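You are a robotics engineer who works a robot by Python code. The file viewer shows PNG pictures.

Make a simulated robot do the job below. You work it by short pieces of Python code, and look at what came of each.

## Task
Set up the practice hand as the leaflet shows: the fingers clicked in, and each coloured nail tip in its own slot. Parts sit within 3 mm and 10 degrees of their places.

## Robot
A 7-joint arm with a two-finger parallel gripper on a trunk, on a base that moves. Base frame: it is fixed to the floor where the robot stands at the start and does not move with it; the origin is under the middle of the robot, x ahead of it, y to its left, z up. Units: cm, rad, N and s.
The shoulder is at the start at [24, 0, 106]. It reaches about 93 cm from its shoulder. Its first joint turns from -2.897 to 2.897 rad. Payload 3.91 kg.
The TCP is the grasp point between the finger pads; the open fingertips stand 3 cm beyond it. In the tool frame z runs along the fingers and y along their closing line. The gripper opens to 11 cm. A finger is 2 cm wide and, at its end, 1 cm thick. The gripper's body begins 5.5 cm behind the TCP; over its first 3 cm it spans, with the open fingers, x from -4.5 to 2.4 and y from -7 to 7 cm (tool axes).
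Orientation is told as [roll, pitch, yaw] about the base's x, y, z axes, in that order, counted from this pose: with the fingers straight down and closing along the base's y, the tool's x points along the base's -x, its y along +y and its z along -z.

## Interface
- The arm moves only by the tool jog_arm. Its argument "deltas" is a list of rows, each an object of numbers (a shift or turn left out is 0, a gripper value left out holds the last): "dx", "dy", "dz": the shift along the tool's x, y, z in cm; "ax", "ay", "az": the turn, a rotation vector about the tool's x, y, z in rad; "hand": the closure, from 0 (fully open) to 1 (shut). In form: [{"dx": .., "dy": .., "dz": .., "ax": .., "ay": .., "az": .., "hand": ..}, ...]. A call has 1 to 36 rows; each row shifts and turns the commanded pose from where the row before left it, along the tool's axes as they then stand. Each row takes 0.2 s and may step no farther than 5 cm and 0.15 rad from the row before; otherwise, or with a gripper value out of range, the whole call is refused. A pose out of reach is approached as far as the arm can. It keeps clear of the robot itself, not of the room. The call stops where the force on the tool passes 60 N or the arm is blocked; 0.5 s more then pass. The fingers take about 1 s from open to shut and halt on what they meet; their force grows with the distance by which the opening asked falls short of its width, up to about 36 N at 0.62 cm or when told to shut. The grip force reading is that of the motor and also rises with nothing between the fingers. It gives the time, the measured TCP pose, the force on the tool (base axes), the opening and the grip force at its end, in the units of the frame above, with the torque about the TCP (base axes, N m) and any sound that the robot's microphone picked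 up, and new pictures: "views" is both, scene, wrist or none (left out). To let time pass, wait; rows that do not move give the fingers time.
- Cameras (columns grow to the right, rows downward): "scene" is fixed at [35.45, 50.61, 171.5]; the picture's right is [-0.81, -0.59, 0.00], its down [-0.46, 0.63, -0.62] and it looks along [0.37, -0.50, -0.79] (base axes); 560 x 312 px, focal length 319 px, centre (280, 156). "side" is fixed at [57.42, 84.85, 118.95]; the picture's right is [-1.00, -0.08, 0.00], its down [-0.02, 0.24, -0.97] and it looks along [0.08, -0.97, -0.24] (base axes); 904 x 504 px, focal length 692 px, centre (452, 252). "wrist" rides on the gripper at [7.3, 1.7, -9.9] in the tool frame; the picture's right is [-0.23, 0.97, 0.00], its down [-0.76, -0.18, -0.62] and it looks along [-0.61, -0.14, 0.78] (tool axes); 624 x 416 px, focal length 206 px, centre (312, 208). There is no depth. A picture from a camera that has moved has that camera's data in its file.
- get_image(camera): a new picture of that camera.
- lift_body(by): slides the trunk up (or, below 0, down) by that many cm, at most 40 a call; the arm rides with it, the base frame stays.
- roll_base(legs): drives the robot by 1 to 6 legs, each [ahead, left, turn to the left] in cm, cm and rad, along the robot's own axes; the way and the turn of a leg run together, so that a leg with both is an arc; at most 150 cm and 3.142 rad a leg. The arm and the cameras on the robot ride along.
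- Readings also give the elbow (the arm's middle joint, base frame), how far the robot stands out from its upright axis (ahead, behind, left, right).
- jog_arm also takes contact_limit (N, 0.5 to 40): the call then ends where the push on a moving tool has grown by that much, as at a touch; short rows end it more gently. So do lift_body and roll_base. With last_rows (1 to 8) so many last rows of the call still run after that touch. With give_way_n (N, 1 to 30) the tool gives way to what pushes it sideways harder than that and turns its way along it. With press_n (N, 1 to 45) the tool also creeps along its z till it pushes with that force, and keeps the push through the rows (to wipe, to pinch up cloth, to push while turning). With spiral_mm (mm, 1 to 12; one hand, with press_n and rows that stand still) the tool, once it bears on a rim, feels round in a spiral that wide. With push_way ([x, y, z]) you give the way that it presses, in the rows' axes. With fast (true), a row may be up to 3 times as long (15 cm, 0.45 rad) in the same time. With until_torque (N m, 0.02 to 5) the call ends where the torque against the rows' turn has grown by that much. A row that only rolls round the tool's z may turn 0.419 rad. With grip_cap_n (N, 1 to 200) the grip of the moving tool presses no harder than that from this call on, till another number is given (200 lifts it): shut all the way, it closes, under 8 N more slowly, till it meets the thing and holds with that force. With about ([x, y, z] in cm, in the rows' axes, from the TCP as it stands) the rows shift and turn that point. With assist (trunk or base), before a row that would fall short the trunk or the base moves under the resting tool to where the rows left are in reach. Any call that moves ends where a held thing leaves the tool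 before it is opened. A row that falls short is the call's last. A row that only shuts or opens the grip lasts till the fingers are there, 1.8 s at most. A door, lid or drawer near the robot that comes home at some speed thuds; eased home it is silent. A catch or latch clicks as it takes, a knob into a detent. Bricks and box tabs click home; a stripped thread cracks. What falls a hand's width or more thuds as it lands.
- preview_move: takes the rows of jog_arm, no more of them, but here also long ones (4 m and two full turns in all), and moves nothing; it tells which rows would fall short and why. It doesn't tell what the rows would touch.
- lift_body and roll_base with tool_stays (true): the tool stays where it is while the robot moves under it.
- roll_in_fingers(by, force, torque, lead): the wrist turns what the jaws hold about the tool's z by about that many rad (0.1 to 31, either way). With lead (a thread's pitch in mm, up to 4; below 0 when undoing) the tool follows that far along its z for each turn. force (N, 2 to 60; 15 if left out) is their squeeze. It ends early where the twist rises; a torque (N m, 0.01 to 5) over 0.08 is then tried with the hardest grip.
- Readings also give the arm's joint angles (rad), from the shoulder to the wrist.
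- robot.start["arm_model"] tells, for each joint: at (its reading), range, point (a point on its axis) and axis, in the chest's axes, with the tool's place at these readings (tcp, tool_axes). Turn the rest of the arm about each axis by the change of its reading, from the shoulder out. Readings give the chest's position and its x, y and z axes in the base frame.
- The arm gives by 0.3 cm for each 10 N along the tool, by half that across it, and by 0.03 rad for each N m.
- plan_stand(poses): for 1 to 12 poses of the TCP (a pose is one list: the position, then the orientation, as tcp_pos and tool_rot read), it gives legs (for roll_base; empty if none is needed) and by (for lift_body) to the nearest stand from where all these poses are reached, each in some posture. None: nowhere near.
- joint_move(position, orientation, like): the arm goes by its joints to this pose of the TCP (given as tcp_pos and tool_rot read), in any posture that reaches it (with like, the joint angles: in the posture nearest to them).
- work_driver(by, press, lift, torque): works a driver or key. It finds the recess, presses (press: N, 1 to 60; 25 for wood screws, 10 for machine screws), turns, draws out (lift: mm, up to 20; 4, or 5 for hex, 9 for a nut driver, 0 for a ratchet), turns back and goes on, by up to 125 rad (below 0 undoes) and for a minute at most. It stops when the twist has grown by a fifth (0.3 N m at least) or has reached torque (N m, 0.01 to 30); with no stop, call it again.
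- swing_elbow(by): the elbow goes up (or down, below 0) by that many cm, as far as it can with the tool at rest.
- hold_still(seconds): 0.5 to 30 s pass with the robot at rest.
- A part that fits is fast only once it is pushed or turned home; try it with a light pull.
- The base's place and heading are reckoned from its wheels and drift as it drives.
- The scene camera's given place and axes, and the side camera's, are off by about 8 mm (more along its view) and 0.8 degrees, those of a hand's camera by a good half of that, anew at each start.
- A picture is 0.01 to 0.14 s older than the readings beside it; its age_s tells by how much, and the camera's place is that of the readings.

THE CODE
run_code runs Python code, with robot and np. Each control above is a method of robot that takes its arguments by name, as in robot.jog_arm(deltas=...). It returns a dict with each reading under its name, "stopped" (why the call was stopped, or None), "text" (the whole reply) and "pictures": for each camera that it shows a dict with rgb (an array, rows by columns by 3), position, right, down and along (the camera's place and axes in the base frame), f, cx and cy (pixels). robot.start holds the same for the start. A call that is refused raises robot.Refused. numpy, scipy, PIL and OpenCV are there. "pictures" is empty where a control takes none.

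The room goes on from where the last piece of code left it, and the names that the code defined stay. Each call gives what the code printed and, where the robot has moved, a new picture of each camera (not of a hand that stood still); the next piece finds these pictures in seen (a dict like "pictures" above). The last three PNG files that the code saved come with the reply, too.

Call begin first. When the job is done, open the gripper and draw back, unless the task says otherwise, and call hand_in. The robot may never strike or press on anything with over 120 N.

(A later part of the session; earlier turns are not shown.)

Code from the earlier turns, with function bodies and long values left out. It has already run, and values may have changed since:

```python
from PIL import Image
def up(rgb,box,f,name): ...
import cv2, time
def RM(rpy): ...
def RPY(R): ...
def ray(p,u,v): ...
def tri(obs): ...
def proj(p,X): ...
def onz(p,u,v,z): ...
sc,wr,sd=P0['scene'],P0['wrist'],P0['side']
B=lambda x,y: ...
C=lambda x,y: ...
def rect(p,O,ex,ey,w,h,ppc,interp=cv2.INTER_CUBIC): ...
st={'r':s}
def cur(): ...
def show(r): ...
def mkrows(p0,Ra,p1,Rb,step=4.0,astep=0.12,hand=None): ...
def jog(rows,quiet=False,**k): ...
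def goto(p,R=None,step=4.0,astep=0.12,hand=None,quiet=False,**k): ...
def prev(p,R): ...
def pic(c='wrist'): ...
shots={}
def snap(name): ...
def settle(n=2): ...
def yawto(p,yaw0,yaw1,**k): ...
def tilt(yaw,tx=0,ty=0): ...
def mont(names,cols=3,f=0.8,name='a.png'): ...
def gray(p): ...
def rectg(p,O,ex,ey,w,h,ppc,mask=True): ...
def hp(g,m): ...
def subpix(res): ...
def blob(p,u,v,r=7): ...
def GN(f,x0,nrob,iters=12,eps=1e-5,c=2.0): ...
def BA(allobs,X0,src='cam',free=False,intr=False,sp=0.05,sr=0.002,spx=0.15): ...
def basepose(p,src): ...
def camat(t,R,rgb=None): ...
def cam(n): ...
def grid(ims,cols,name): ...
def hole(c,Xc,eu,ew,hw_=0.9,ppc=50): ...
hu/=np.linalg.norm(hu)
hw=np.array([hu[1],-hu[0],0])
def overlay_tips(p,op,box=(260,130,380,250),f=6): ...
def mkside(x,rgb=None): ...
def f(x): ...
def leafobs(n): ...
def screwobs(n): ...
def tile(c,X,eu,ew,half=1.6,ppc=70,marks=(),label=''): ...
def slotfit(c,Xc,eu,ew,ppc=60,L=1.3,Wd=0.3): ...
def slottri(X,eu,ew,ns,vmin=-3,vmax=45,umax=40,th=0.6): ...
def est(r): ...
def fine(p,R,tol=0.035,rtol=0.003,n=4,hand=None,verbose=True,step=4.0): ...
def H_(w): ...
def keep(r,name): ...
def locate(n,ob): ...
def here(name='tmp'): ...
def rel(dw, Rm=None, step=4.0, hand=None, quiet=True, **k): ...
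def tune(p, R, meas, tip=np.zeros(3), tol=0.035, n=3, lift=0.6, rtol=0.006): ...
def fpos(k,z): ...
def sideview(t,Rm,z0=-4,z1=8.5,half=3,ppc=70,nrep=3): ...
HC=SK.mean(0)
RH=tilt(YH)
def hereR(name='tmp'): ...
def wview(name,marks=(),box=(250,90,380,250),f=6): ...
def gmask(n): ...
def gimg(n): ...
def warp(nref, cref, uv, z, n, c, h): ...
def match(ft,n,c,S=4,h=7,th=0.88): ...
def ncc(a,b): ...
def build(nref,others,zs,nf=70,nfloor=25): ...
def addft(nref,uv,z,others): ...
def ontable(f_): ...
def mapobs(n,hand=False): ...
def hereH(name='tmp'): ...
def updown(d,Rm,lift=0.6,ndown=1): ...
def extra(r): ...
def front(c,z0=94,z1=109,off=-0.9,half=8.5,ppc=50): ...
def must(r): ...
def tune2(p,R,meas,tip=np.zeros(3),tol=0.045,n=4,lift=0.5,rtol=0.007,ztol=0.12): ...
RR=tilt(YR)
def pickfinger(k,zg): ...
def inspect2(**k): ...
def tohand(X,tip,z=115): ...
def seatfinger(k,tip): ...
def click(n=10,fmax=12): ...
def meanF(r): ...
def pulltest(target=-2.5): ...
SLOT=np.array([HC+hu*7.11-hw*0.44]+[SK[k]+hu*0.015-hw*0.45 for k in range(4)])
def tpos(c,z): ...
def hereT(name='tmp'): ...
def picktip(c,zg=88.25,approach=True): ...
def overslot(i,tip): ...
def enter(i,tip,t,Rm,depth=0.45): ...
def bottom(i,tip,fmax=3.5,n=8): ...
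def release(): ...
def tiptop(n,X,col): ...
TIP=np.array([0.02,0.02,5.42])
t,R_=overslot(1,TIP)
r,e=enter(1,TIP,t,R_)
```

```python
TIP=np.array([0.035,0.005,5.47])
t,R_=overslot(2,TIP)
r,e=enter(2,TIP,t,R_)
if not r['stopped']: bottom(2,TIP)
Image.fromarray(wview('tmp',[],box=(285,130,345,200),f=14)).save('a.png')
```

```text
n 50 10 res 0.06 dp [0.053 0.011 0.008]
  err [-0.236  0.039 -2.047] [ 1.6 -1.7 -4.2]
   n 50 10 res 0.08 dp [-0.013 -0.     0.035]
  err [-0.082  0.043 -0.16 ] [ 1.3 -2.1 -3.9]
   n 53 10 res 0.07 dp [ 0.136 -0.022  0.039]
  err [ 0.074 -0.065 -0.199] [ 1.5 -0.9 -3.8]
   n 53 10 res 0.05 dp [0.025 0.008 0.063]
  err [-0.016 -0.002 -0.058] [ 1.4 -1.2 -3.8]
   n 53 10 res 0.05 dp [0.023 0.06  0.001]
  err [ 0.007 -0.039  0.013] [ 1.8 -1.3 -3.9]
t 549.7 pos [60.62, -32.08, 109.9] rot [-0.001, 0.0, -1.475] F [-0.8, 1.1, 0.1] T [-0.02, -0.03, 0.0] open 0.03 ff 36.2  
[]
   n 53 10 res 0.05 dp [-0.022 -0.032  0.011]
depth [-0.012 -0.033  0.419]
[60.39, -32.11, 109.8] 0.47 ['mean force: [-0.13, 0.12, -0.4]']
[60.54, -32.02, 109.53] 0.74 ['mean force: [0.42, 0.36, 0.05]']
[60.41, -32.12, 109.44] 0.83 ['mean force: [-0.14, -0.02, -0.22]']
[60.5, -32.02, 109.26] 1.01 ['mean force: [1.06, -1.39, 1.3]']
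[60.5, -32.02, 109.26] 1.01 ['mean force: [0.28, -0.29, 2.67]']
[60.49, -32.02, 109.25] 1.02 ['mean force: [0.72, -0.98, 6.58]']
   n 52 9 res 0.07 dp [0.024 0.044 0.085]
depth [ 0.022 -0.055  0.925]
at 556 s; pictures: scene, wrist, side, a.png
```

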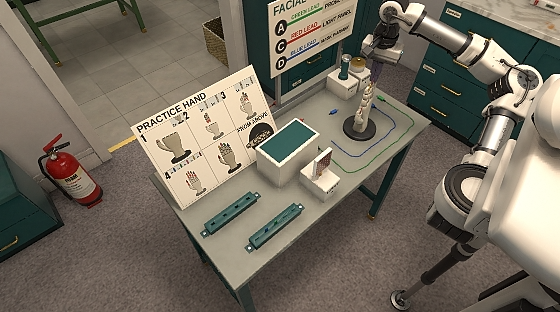

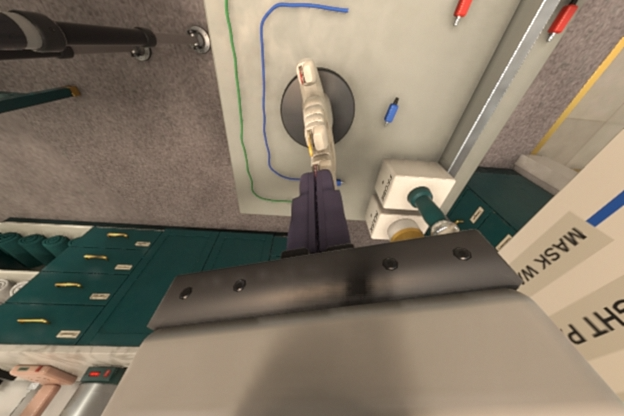

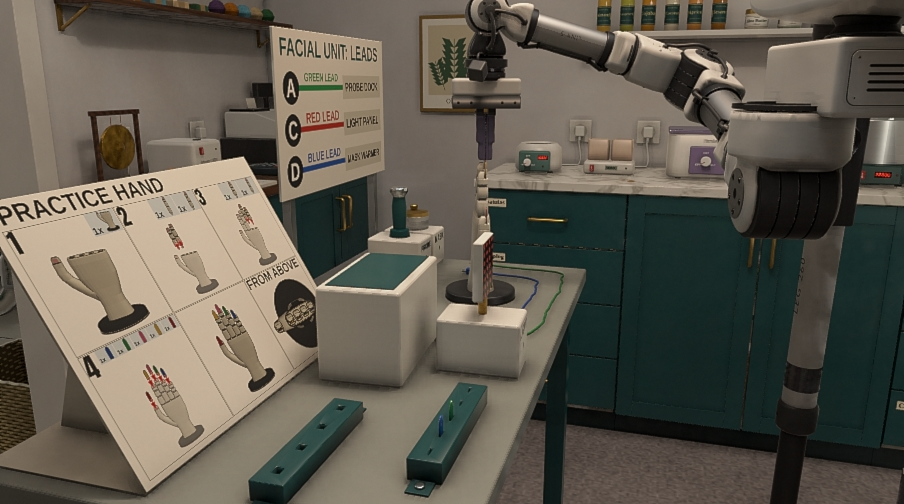

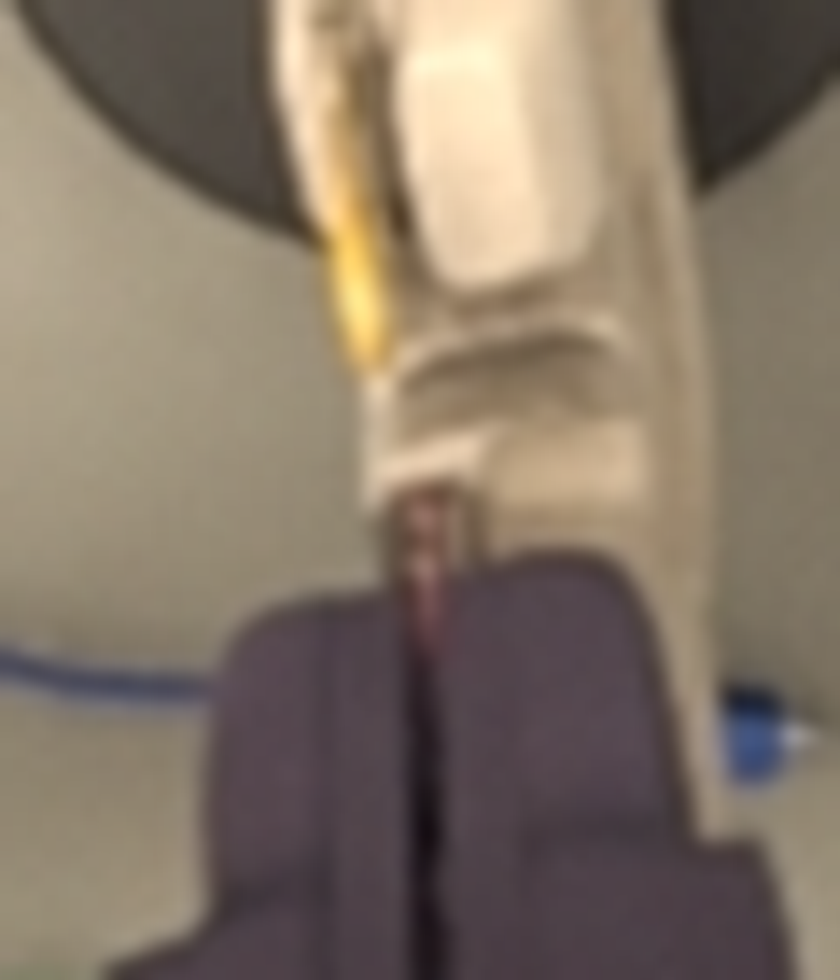

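```python
release()
must(goto([63,8,115],RR,quiet=True))
off=picktip('green')
inspect2(z0=0.5,z1=6.5,half=2.2,ppc=150)
```

```text
[60.5, -32.02, 109.26] ['mean force: [0.54, -0.56, 2.36]']
t 558.5 pos [60.45, -32.05, 109.35] rot [-0.001, -0.001, -1.474] F [-0.4, -0.1, 0.2] T [0.0, -0.02, 0.03] open 1.32 ff 0.1  
['mean force: [0.14, -0.29, 0.84]']
   n 54 13 res 0.07 dp [0.005 0.013 0.003]
  err [-0.126 -0.022 -1.029] [-5.2 -1.6 -0.6]
   n 53 12 res 0.08 dp [ 0.092 -0.022 -0.062]
  err [-0.073 -0.016 -0.134] [-5.4 -1.1  0.2]
   n 50 9 res 0.1 dp [ 0.029 -0.01  -0.051]
  err [ 0.037 -0.024 -0.03 ] [-5.5 -0.6 -0.5]
t 572.1 pos [62.5, 17.91, 88.38] rot [-0.001, 0.004, -1.794] F [0.8, 0.2, -0.7] T [-0.03, -0.02, 0.02] open 0.05 ff 18.9  
t 573.0 pos [62.5, 17.91, 88.38] rot [-0.001, 0.004, -1.794] F [1.1, -1.1, -0.7] T [-0.01, -0.01, -0.01] open 0.05 ff 19.4  
   n 50 9 res 0.1 dp [ 0.026 -0.004 -0.048]
tip top in tool [-0.027  0.024  1.837]
t 575.6 pos [62.59, 18.04, 90.27] rot [-0.001, 0.004, -1.794] F [0.3, -0.1, -0.4] T [0.03, 0.0, 0.02] open 0.05 ff 19.2
at 583 s; pictures: scene, wrist, side, a.png
```

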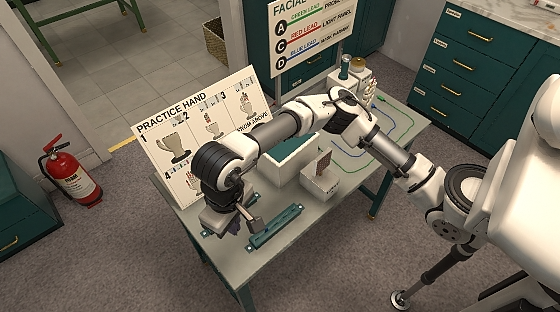

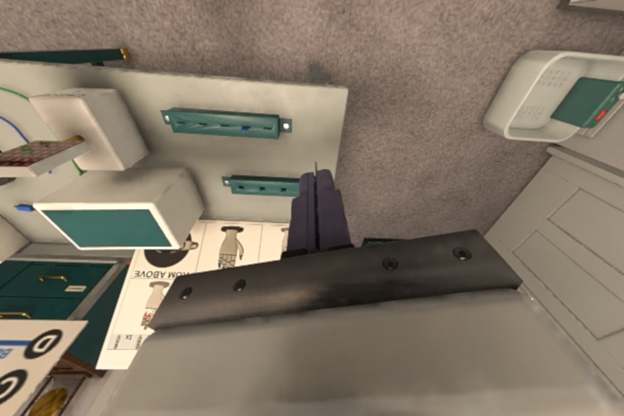

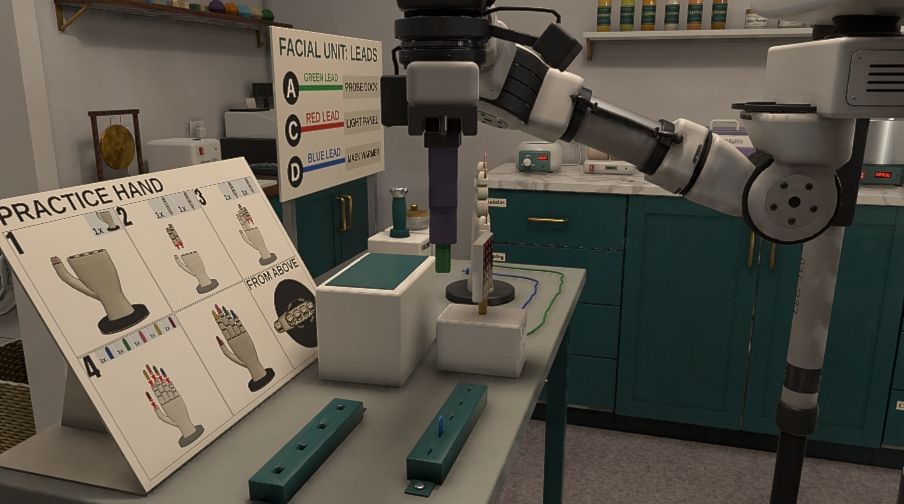

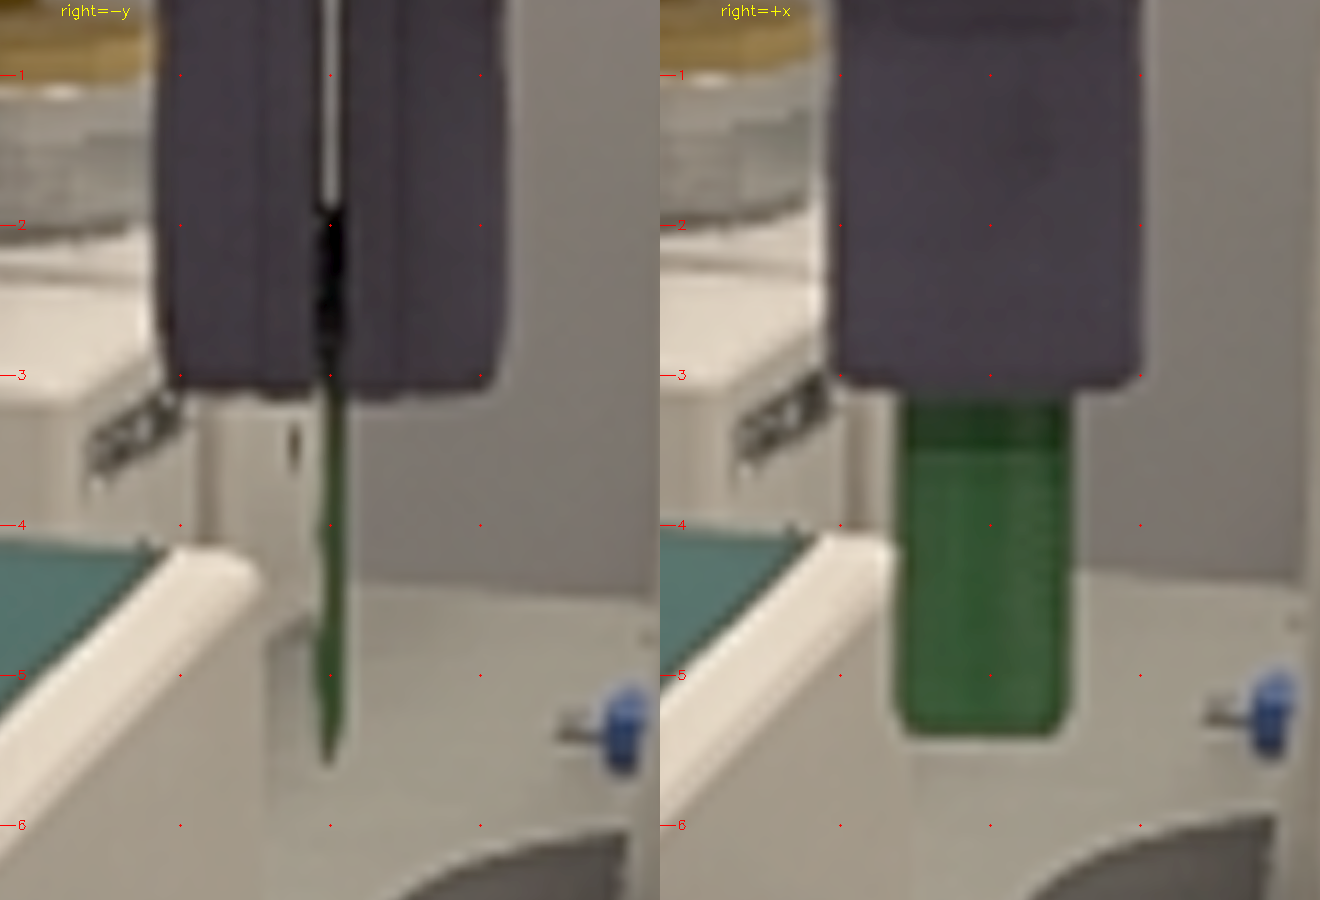

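```python
TIP=np.array([-0.025,0.005,5.47])
t,R_=overslot(3,TIP)
r,e=enter(3,TIP,t,R_)
if not r['stopped']: bottom(3,TIP)
Image.fromarray(wview('tmp',[],box=(285,110,345,200),f=11)).save('a.png')
```

```text
n 46 7 res 0.06 dp [ 0.027 -0.054 -0.002]
  err [-0.238  0.048 -2.057] [ 4.4 -0.9 -4.6]
   n 47 7 res 0.06 dp [ 0.007 -0.05   0.007]
  err [-0.105 -0.078 -0.19 ] [ 5.5 -0.7 -3.9]
   n 47 7 res 0.06 dp [0.016 0.027 0.021]
  err [-0.003 -0.007 -0.056] [ 5.2 -1.1 -4.1]
   n 49 6 res 0.12 dp [0.032 0.052 0.027]
  err [ 0.021 -0.076 -0.15 ] [ 5.6 -0.4 -4.3]
   n 50 7 res 0.1 dp [ 0.098 -0.023  0.079]
  err [ 0.022 -0.063 -0.072] [ 5.1 -0.2 -4.2]
   n 49 6 res 0.08 dp [-0.011  0.002  0.01 ]
  err [ 0.007  0.035 -0.037] [ 4.8 -0.2 -4. ]
   n 49 6 res 0.09 dp [ 0.085 -0.048 -0.015]
  err [-0.038 -0.007  0.044] [ 5.7 -0.4 -3.9]
t 601.5 pos [60.69, -34.21, 108.55] rot [-0.003, -0.005, -1.473] F [0.1, -0.5, 0.1] T [0.01, 0.0, -0.03] open 0.05 ff 19.0  
[]
   n 49 6 res 0.09 dp [ 0.027 -0.011  0.009]
depth [-0.029 -0.047  0.398]
[60.78, -34.26, 108.56] 0.41 ['mean force: [-0.1, -0.06, 0.13]']
[60.75, -34.22, 108.31] 0.66 ['mean force: [0.02, -0.01, 0.14]']
[60.7, -34.28, 108.35] 0.62 ['mean force: [-0.09, -0.3, -0.08]']
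[60.83, -34.2, 108.01] 0.96 ['mean force: [-0.17, -0.09, 0.22]']
[60.83, -34.19, 107.96] 1.01 ['mean force: [-0.19, -0.06, 2.09]']
[60.82, -34.18, 107.96] 1.01 ['mean force: [0.44, -0.67, 4.71]']
   n 49 6 res 0.08 dp [-0.044 -0.021  0.014]
depth [-0.049 -0.013  0.931]
at 608 s; pictures: scene, wrist, side, a.png
```

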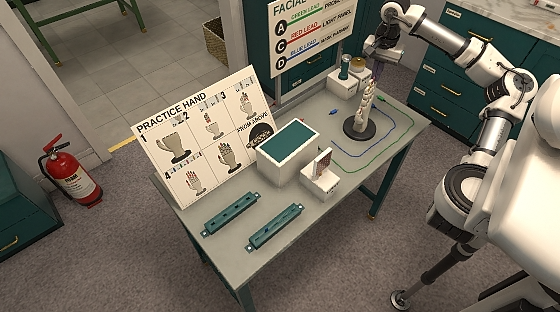

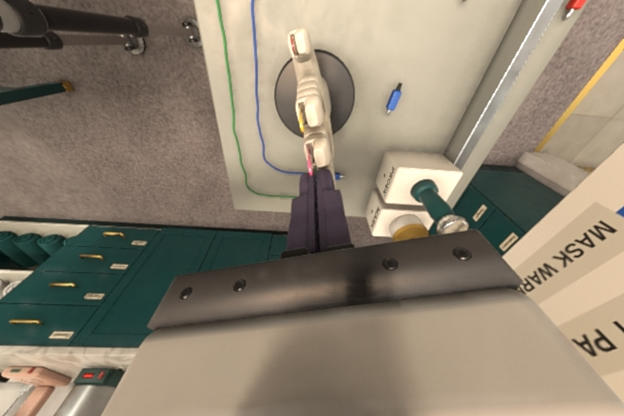

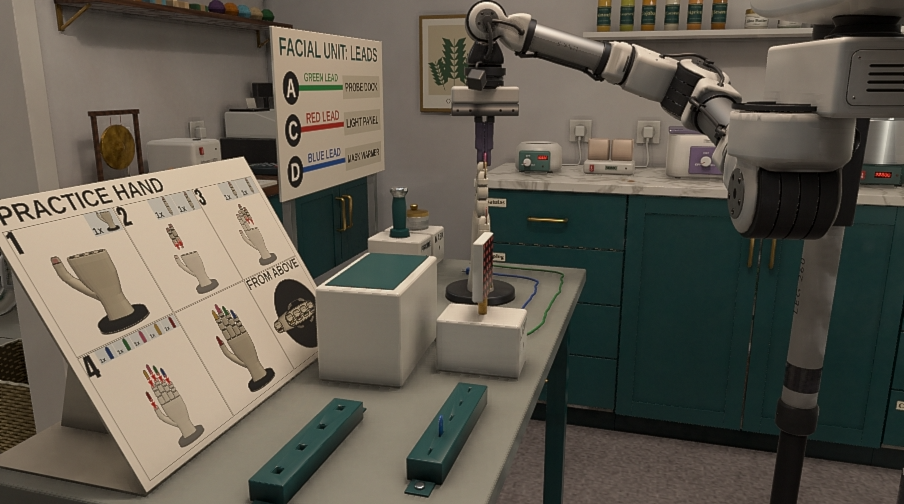

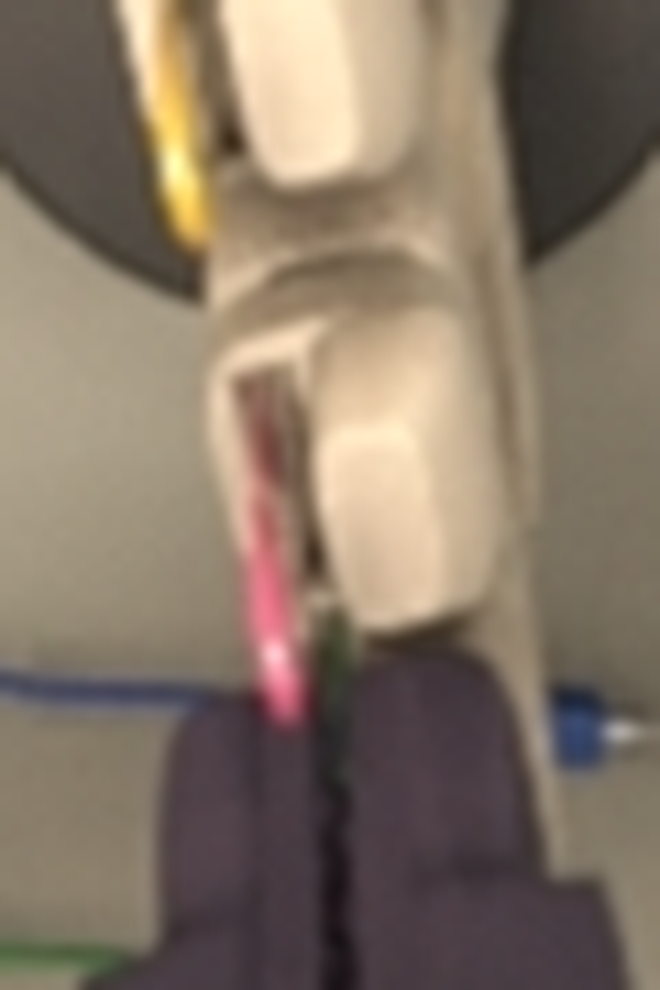

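```python
release()
must(goto([63,8,115],RR,quiet=True))
off=picktip('blue')
inspect2(z0=0.5,z1=6.5,half=2.2,ppc=150)
```

```text
[60.82, -34.19, 107.96] ['mean force: [0.39, -0.64, 2.45]']
t 610.3 pos [60.67, -34.32, 108.02] rot [-0.003, -0.001, -1.473] F [0.4, -0.1, 0.4] T [-0.02, 0.02, 0.0] open 1.26 ff 0.0  
['mean force: [0.03, 0.04, 1.14]']
   n 51 12 res 0.1 dp [ 0.042 -0.018 -0.004]
  err [-0.091 -0.101 -0.858] [ 2.7  3.3 -4.5]
   n 51 12 res 0.09 dp [ 0.092 -0.01  -0.039]
  err [-0.044 -0.037 -0.123] [ 2.7  3.5 -3.9]
   n 47 8 res 0.06 dp [-0.026  0.061 -0.027]
  err [0.057 0.023 0.042] [ 3.   3.8 -3.9]
   n 48 9 res 0.12 dp [ 0.011  0.043 -0.093]
  err [-0.02  -0.02  -0.023] [ 2.7  3.5 -4.7]
t 624.8 pos [63.37, 21.36, 88.34] rot [0.005, -0.001, -1.796] F [0.1, -0.2, -1.1] T [-0.02, 0.03, 0.01] open 0.1 ff 8.8  
t 625.7 pos [63.37, 21.36, 88.34] rot [0.005, -0.001, -1.796] F [0.2, 0.4, 0.0] T [-0.02, 0.0, 0.0] open 0.1 ff 8.7  
   n 48 9 res 0.07 dp [ 0.014  0.043 -0.051]
tip top in tool [-0.018 -0.029  1.81 ]
t 628.3 pos [63.34, 21.47, 90.32] rot [0.005, -0.001, -1.796] F [-0.6, -0.2, -0.4] T [0.0, -0.01, 0.0] open 0.09 ff 9.1
at 636 s; pictures: scene, wrist, side, a.png
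```

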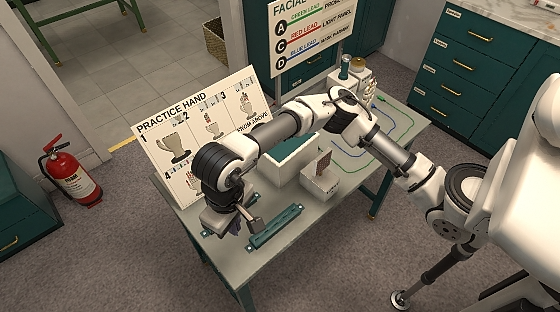

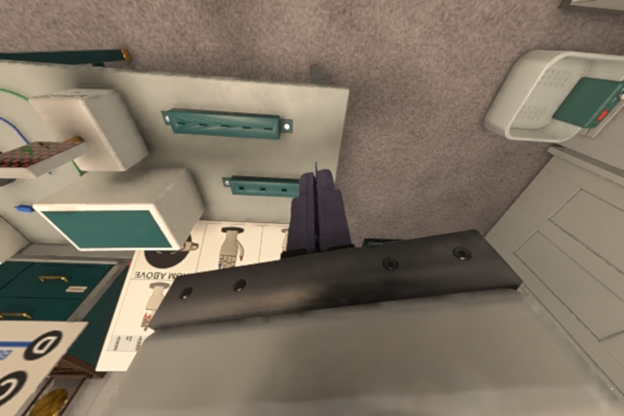

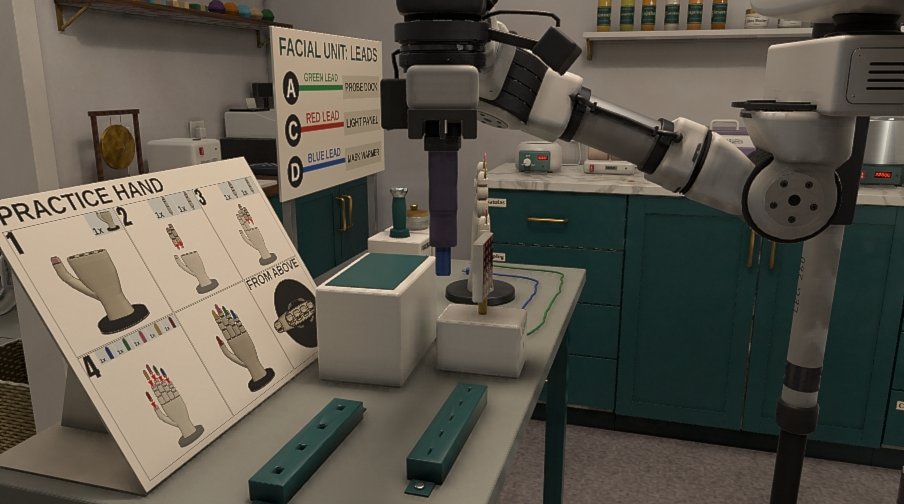

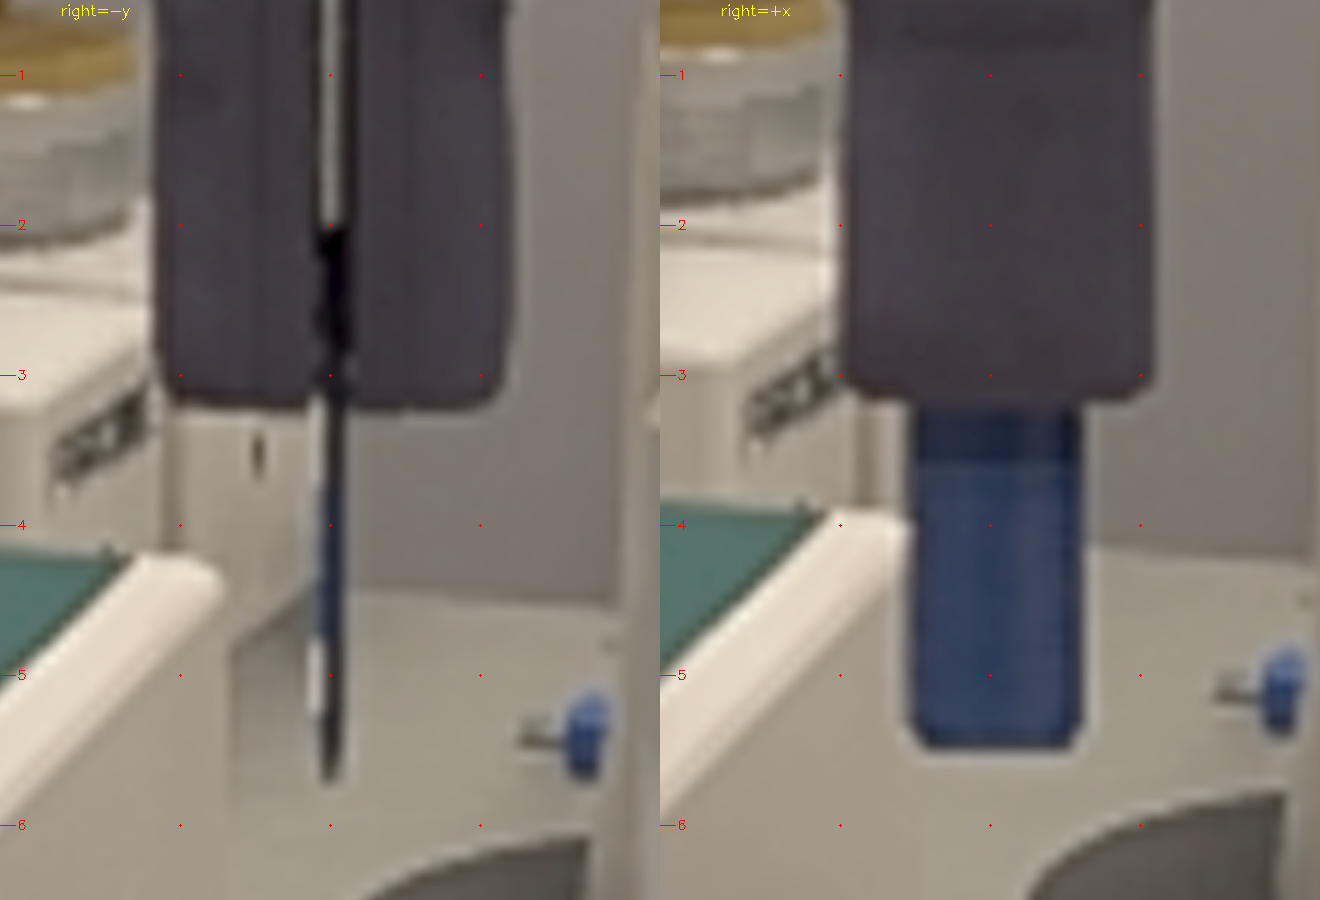

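```python
TIP=np.array([-0.02,0.01,5.47])
t,R_=overslot(4,TIP)
r,e=enter(4,TIP,t,R_)
if not r['stopped']: bottom(4,TIP,fmax=3.0)
Image.fromarray(wview('tmp',[],box=(285,110,345,200),f=11)).save('a.png')
```

```text
n 44 5 res 0.05 dp [ 0.042 -0.008  0.043]
  err [ 0.125  0.171 -1.905] [-2.5 -1.2 -1.7]
   n 45 5 res 0.07 dp [0.045 0.055 0.009]
  err [ 0.024  0.006 -0.222] [-2.6 -0.9 -1.9]
   n 48 5 res 0.07 dp [-0.011 -0.001  0.01 ]
  err [ 0.03   0.005 -0.216] [-3.5 -0.6 -1.8]
   n 46 5 res 0.06 dp [0.055 0.031 0.028]
  err [ 0.012 -0.065  0.056] [-2.7 -0.7 -1.6]
   n 46 5 res 0.04 dp [-0.002 -0.039  0.034]
  err [ 0.02  -0.022  0.001] [-3.1 -0.7 -1.6]
t 652.7 pos [60.85, -36.52, 106.64] rot [-0.001, 0.002, -1.478] F [-0.1, 0.1, 0.2] T [-0.02, -0.02, -0.03] open 0.09 ff 9.2  
[]
   n 46 5 res 0.03 dp [ 0.002 -0.077  0.068]
depth [0.043 0.036 0.433]
[60.91, -36.6, 106.55] 0.6 ['mean force: [-0.06, -0.19, -0.02]']
[61.07, -36.6, 106.3] 0.85 ['mean force: [-0.31, -0.23, 0.11]']
[60.9, -36.64, 106.38] 0.77 ['mean force: [-0.18, 0.15, 0.08]']
[60.76, -36.65, 106.21] 0.94 ['mean force: [0.12, 0.09, 1.79]']
[60.75, -36.64, 106.21] 0.94 ['mean force: [0.38, -0.6, 4.88]']
   n 46 5 res 0.04 dp [0.088 0.04  0.031]
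depth [ 0.014 -0.024  0.844]
at 658 s; pictures: scene, wrist, side, a.png
```

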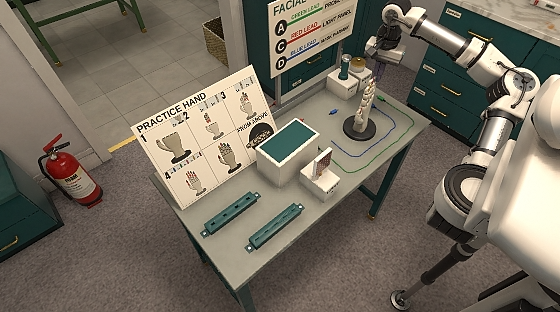

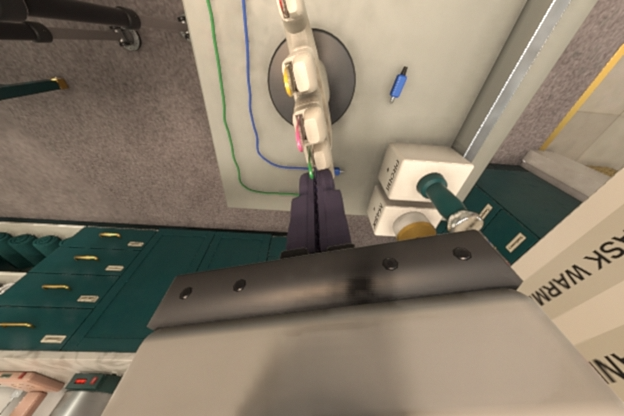

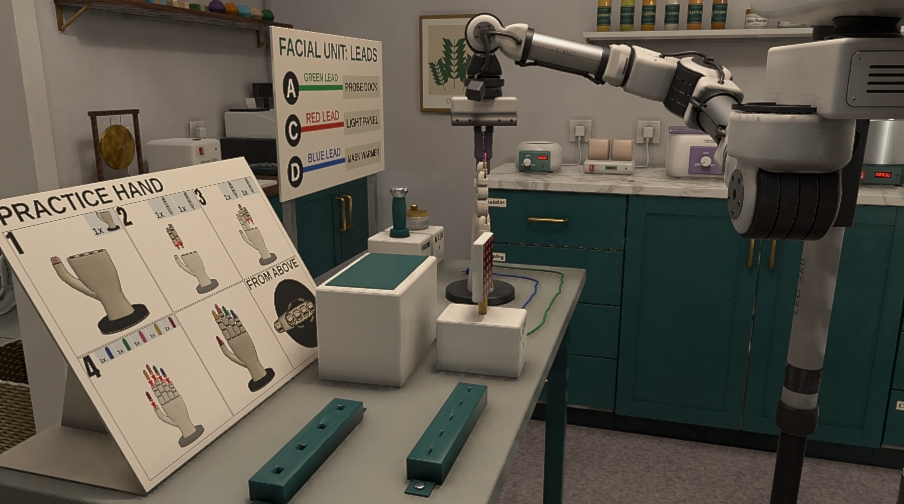

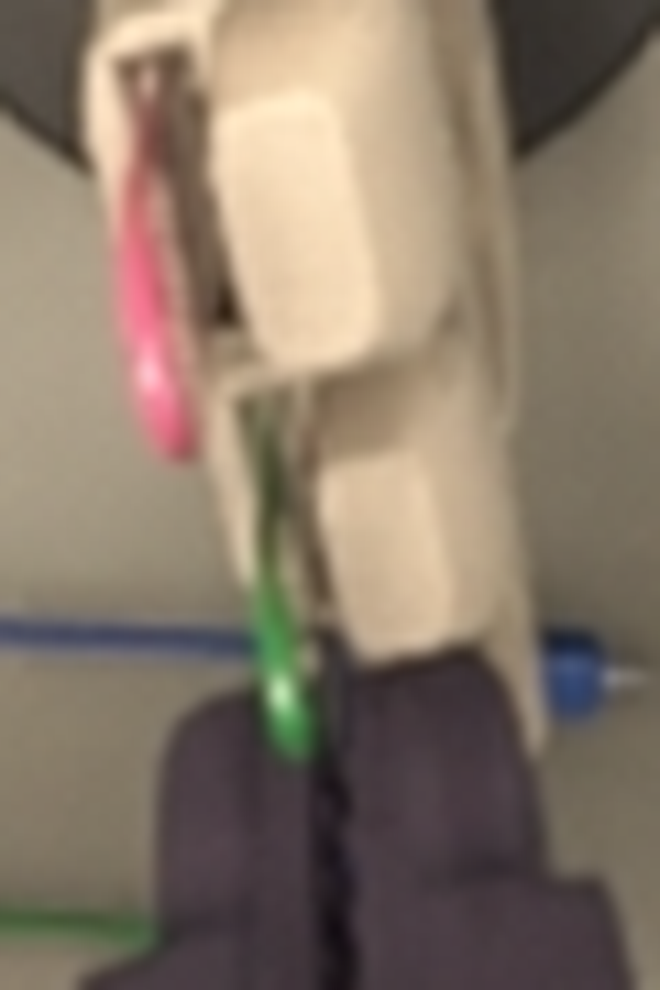

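```python
release()
must(goto([60.5,-34,115],RH,quiet=True,hand=0.0,grip_cap_n=200))
for n,p_,R_ in[('E0',[60,-36,113],RH),('E1',[55,-36,113],RH),('E2',[63.5,-36,113],RH)]:
    must(goto(p_,R_,quiet=True));settle();hereH(n)
must(goto([54,-32,116],tilt(-0.25,0,-0.15),quiet=True));must(goto([53,-32,108],tilt(-0.1,0,-0.4),quiet=True));r=settle();print(r['joint angles']);snap('E3')
im=front(cam('E3'),z0=94,z1=109,off=-0.45,ppc=70)
for X in SLOT:
    x=int((8.5-(X-HC)@hu)*70)
    for dz_ in(0,2.75): cv2.drawMarker(im,(x,int((109-X[2]-dz_)*70)),(0,255,255),cv2.MARKER_CROSS,10)
Image.fromarray(im).save('a.png')
ims=[]
for n in('E0','E1','E2'):
    for X in SLOT: ims.append(tile(cam(n),X+[0,0,2.4],hu,hw,half=1.6,ppc=80,label=n))
grid(ims,5,'b.png')
```

```text
[60.75, -36.64, 106.21] ['mean force: [0.3, -0.47, 2.85]']
t 660.6 pos [60.85, -36.64, 106.12] rot [0.001, 0.001, -1.478] F [0.2, 0.4, -0.3] T [-0.02, -0.02, -0.02] open 1.31 ff 0.1  
['mean force: [0.11, -0.28, 0.99]']
   n 48 8 res 0.04 dp [ 0.026 -0.005  0.013]
   n 49 8 res 0.07 dp [0.043 0.079 0.017]
   n 47 8 res 0.04 dp [ 0.051  0.008 -0.029]
[1.943, 1.611, -1.005, 2.058, -1.361, 1.665, -2.873]
at 674 s; pictures: scene, wrist, side, a.png, b.png
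```

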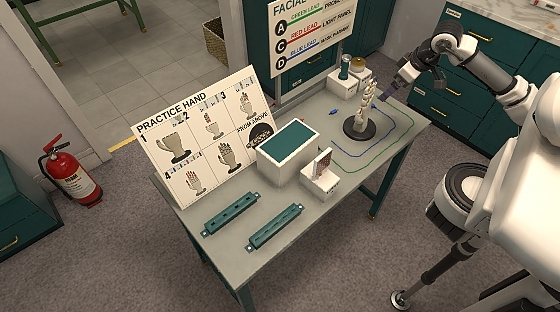

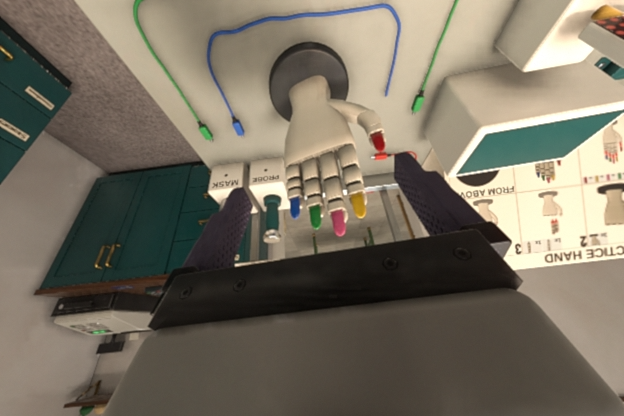

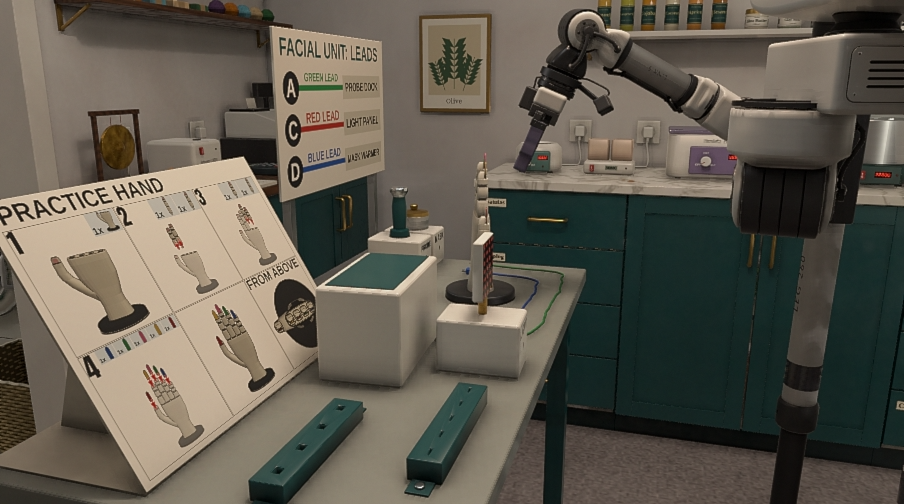

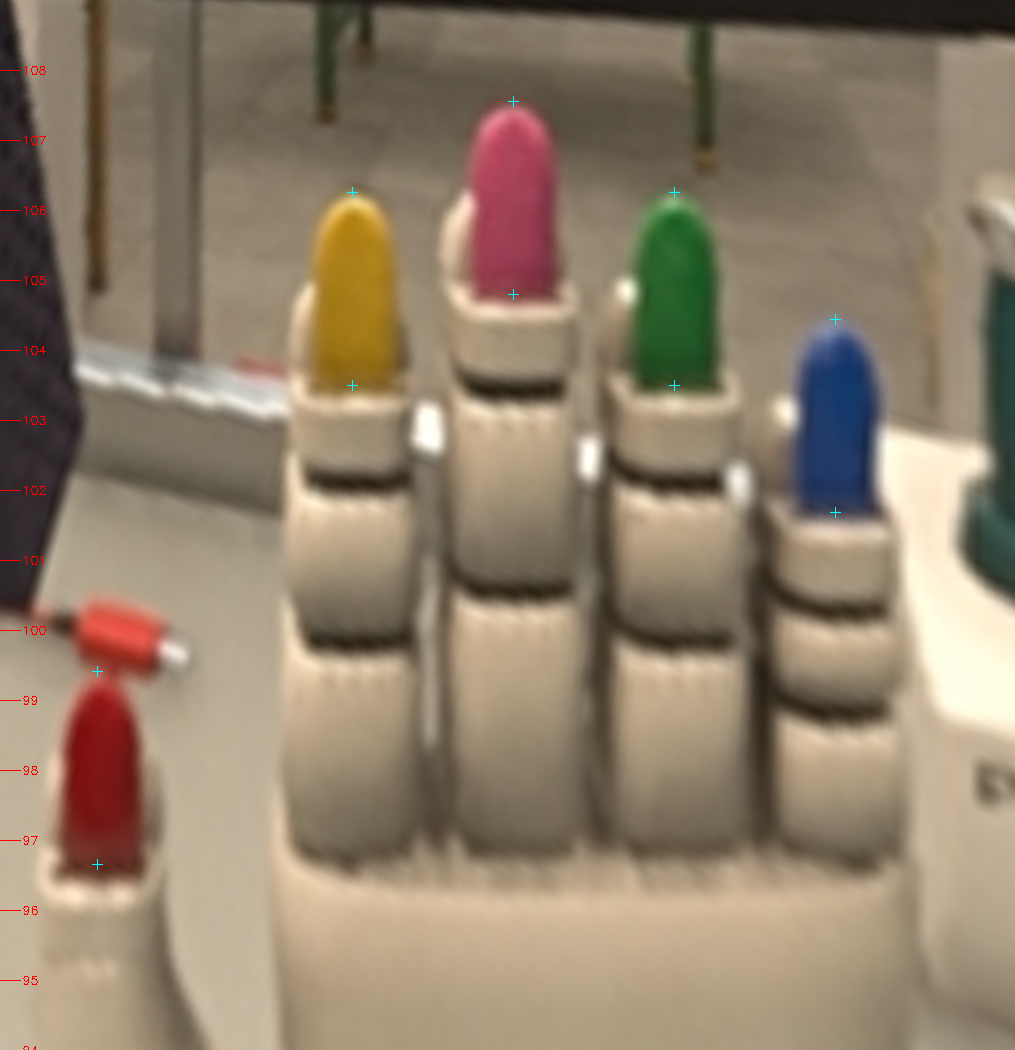

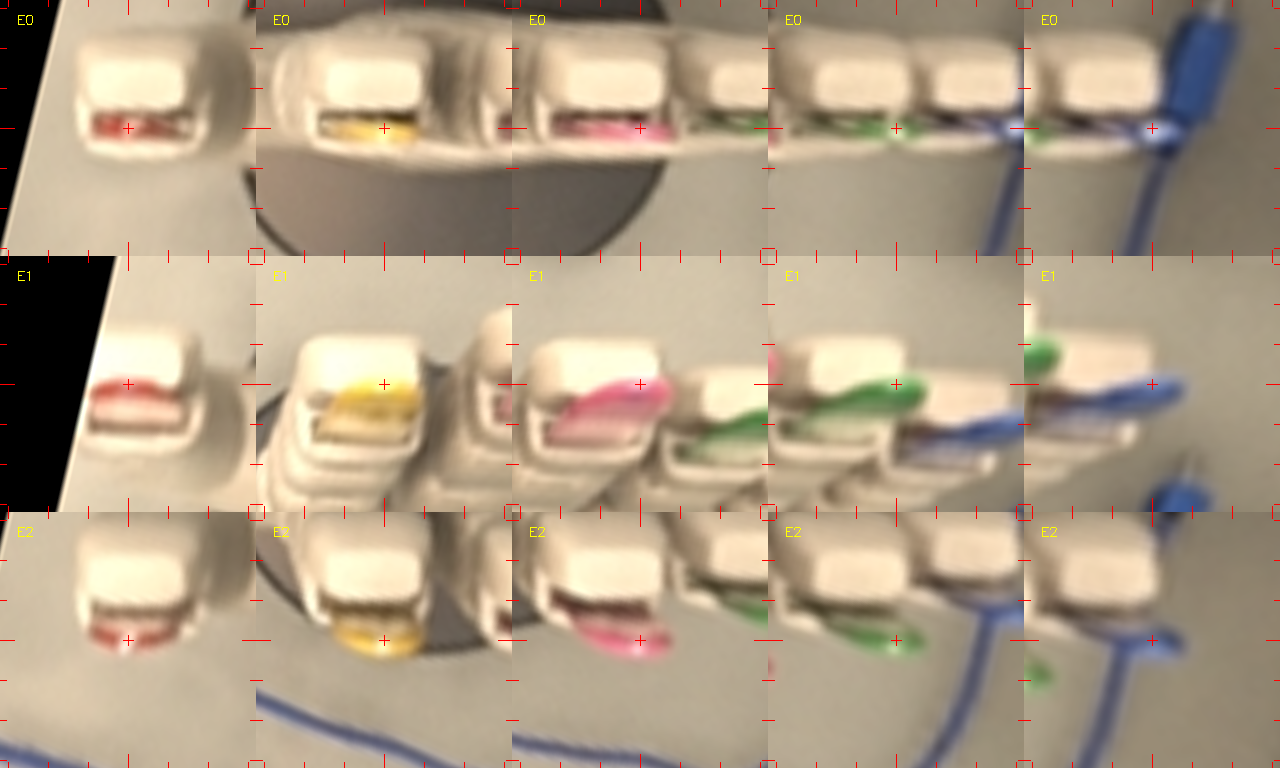

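```python
must(goto([50,-31,119],tilt(-0.3,0,-0.1),quiet=True));r=goto([47.8,6.9,121],tilt(0),quiet=False);r=robot.hold_still(seconds=3);print(extra(r),r['opening'])
a=np.asarray(sd['rgb']).astype(float);b=np.asarray(pic('side')['rgb']).astype(float)
d=np.clip(np.abs(cv2.GaussianBlur(a,(0,0),1)-cv2.GaussianBlur(b*a.mean()/b.mean(),(0,0),1))*4,0,255).astype('uint8');Image.fromarray(d).save('a.png')
p=pic('wrist');up(np.hstack([np.asarray(wr['rgb'])[100:280,50:330],np.asarray(p['rgb'])[100:280,50:330]]),(0,0,560,180),2.7,'b.png')
```

```text
t 676.4 pos [48.75, -11.07, 119.97] rot [-0.004, -0.049, -0.142] F [-0.2, 0.4, 0.3] T [0.02, -0.01, 0.0] open 11.0 ff 0.0  
['mean force: [-0.01, 0.05, -0.2]'] 11.0
at 679 s; pictures: scene, wrist, side, a.png, b.png
```

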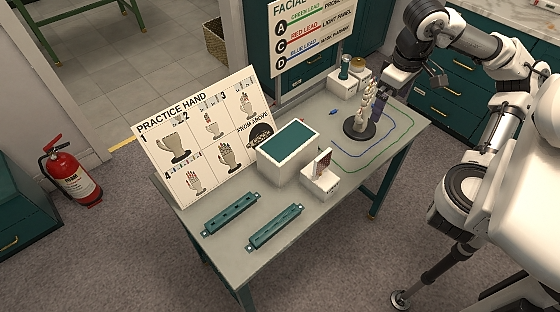

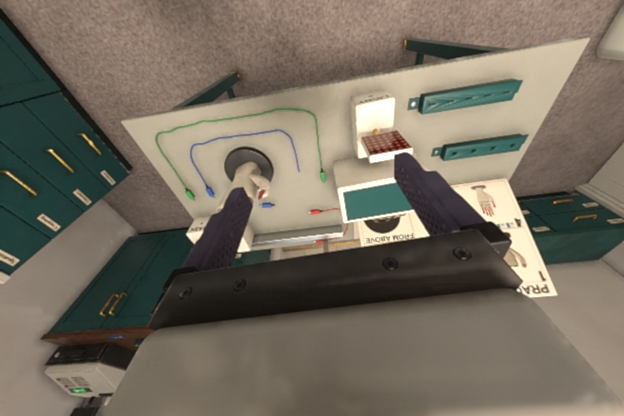

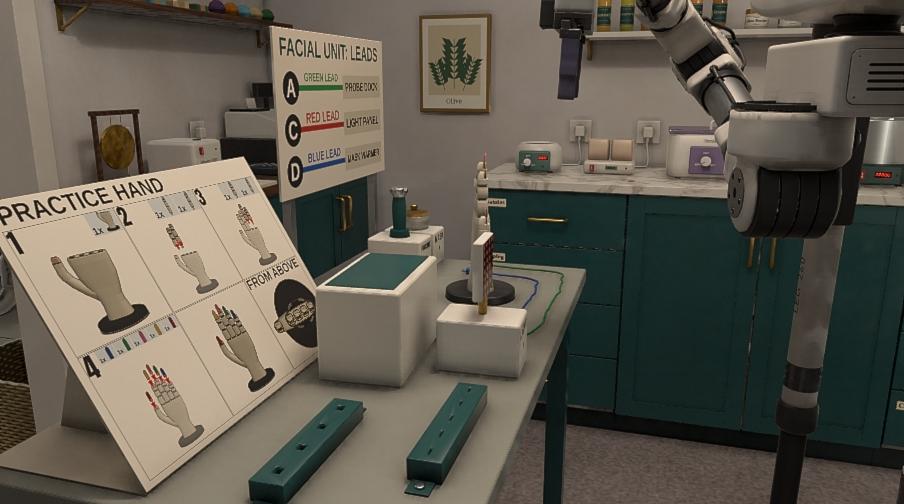

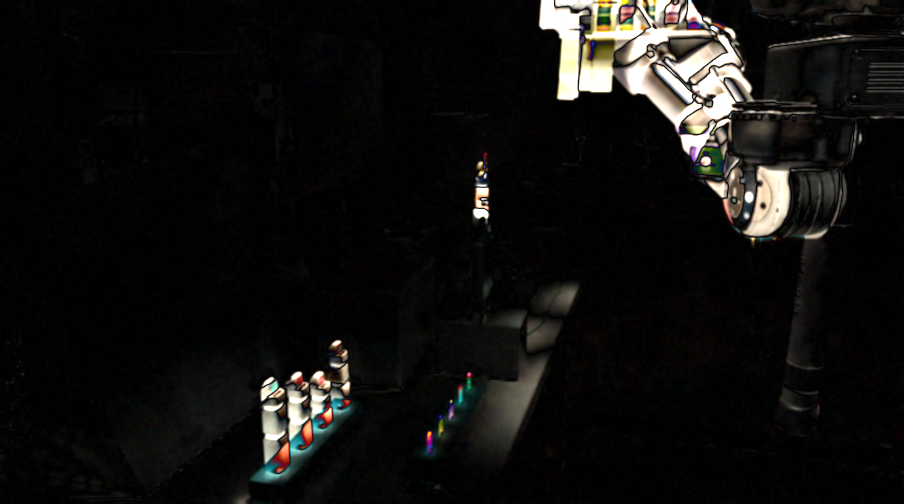

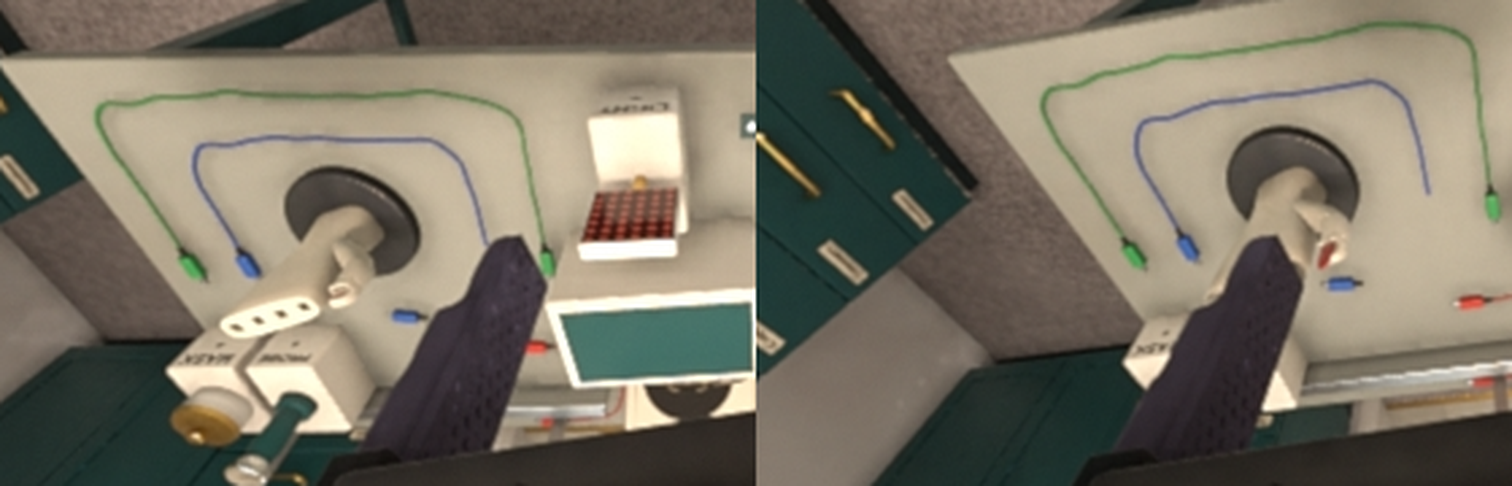

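```python
print(st['r']['text'])
r=goto([47,-20,121],tilt(-0.6));r=settle();p=snap('Z')
Image.fromarray(front(cam('Z'),z0=94,z1=109,off=-0.45,ppc=50)).save('a.png')
r=goto([47,0,121],tilt(-0.6));print(extra(r))
```

```text
t: 676.4
tcp_pos: [48.75, -11.07, 119.97]
tool_rot: [-0.004, -0.049, -0.142]
wrist_force: [-0.2, 0.4, 0.3]
torque: [0.02, -0.01, 0.0]
opening: 11.0
finger_force: 0.0
joint angles: [1.6, 1.953, -0.709, 2.059, -0.789, 2.009, -2.175]
elbow: [25.51, -32.55, 121.94]
out of reach, approached as far as the arm can: row 6 (row 6: the arm would meet the robot's body; short by 2.8 cm and 0.017 rad)
joints allow a turn about the tool's z of: [0.0, -0.698]
trunk travel left (down, up): [-57.5, 10.7]
robot x, y, heading: [-0.27, -0.06, -0.003]
stands out: [53.3, 34.0, 34.0, 40.0]
chest position: [13.94, -0.01, 106.02]
chest axes: [[1.0, -0.0001, 0.0], [0.0001, 1.0, 0.0001], [0.0, -0.0001, 1.0]]
t 679.8 pos [48.65, -11.16, 119.81] rot [-0.003, -0.049, -0.153] F [-0.1, -0.6, 0.1] T [0.03, 0.01, 0.0] open 11.0 ff 0.0  
t 680.5 pos [48.65, -11.14, 119.81] rot [-0.003, -0.049, -0.153] F [0.7, 0.9, 0.0] T [0.01, 0.04, 0.03] open 11.0 ff 0.0  
["out of reach, approached as far as the arm can: row 1 (row 1: the arm would meet the robot's body; short by 2.9 cm and 0.105 rad)"]
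at 681 s; pictures: scene, wrist, side, a.png
```

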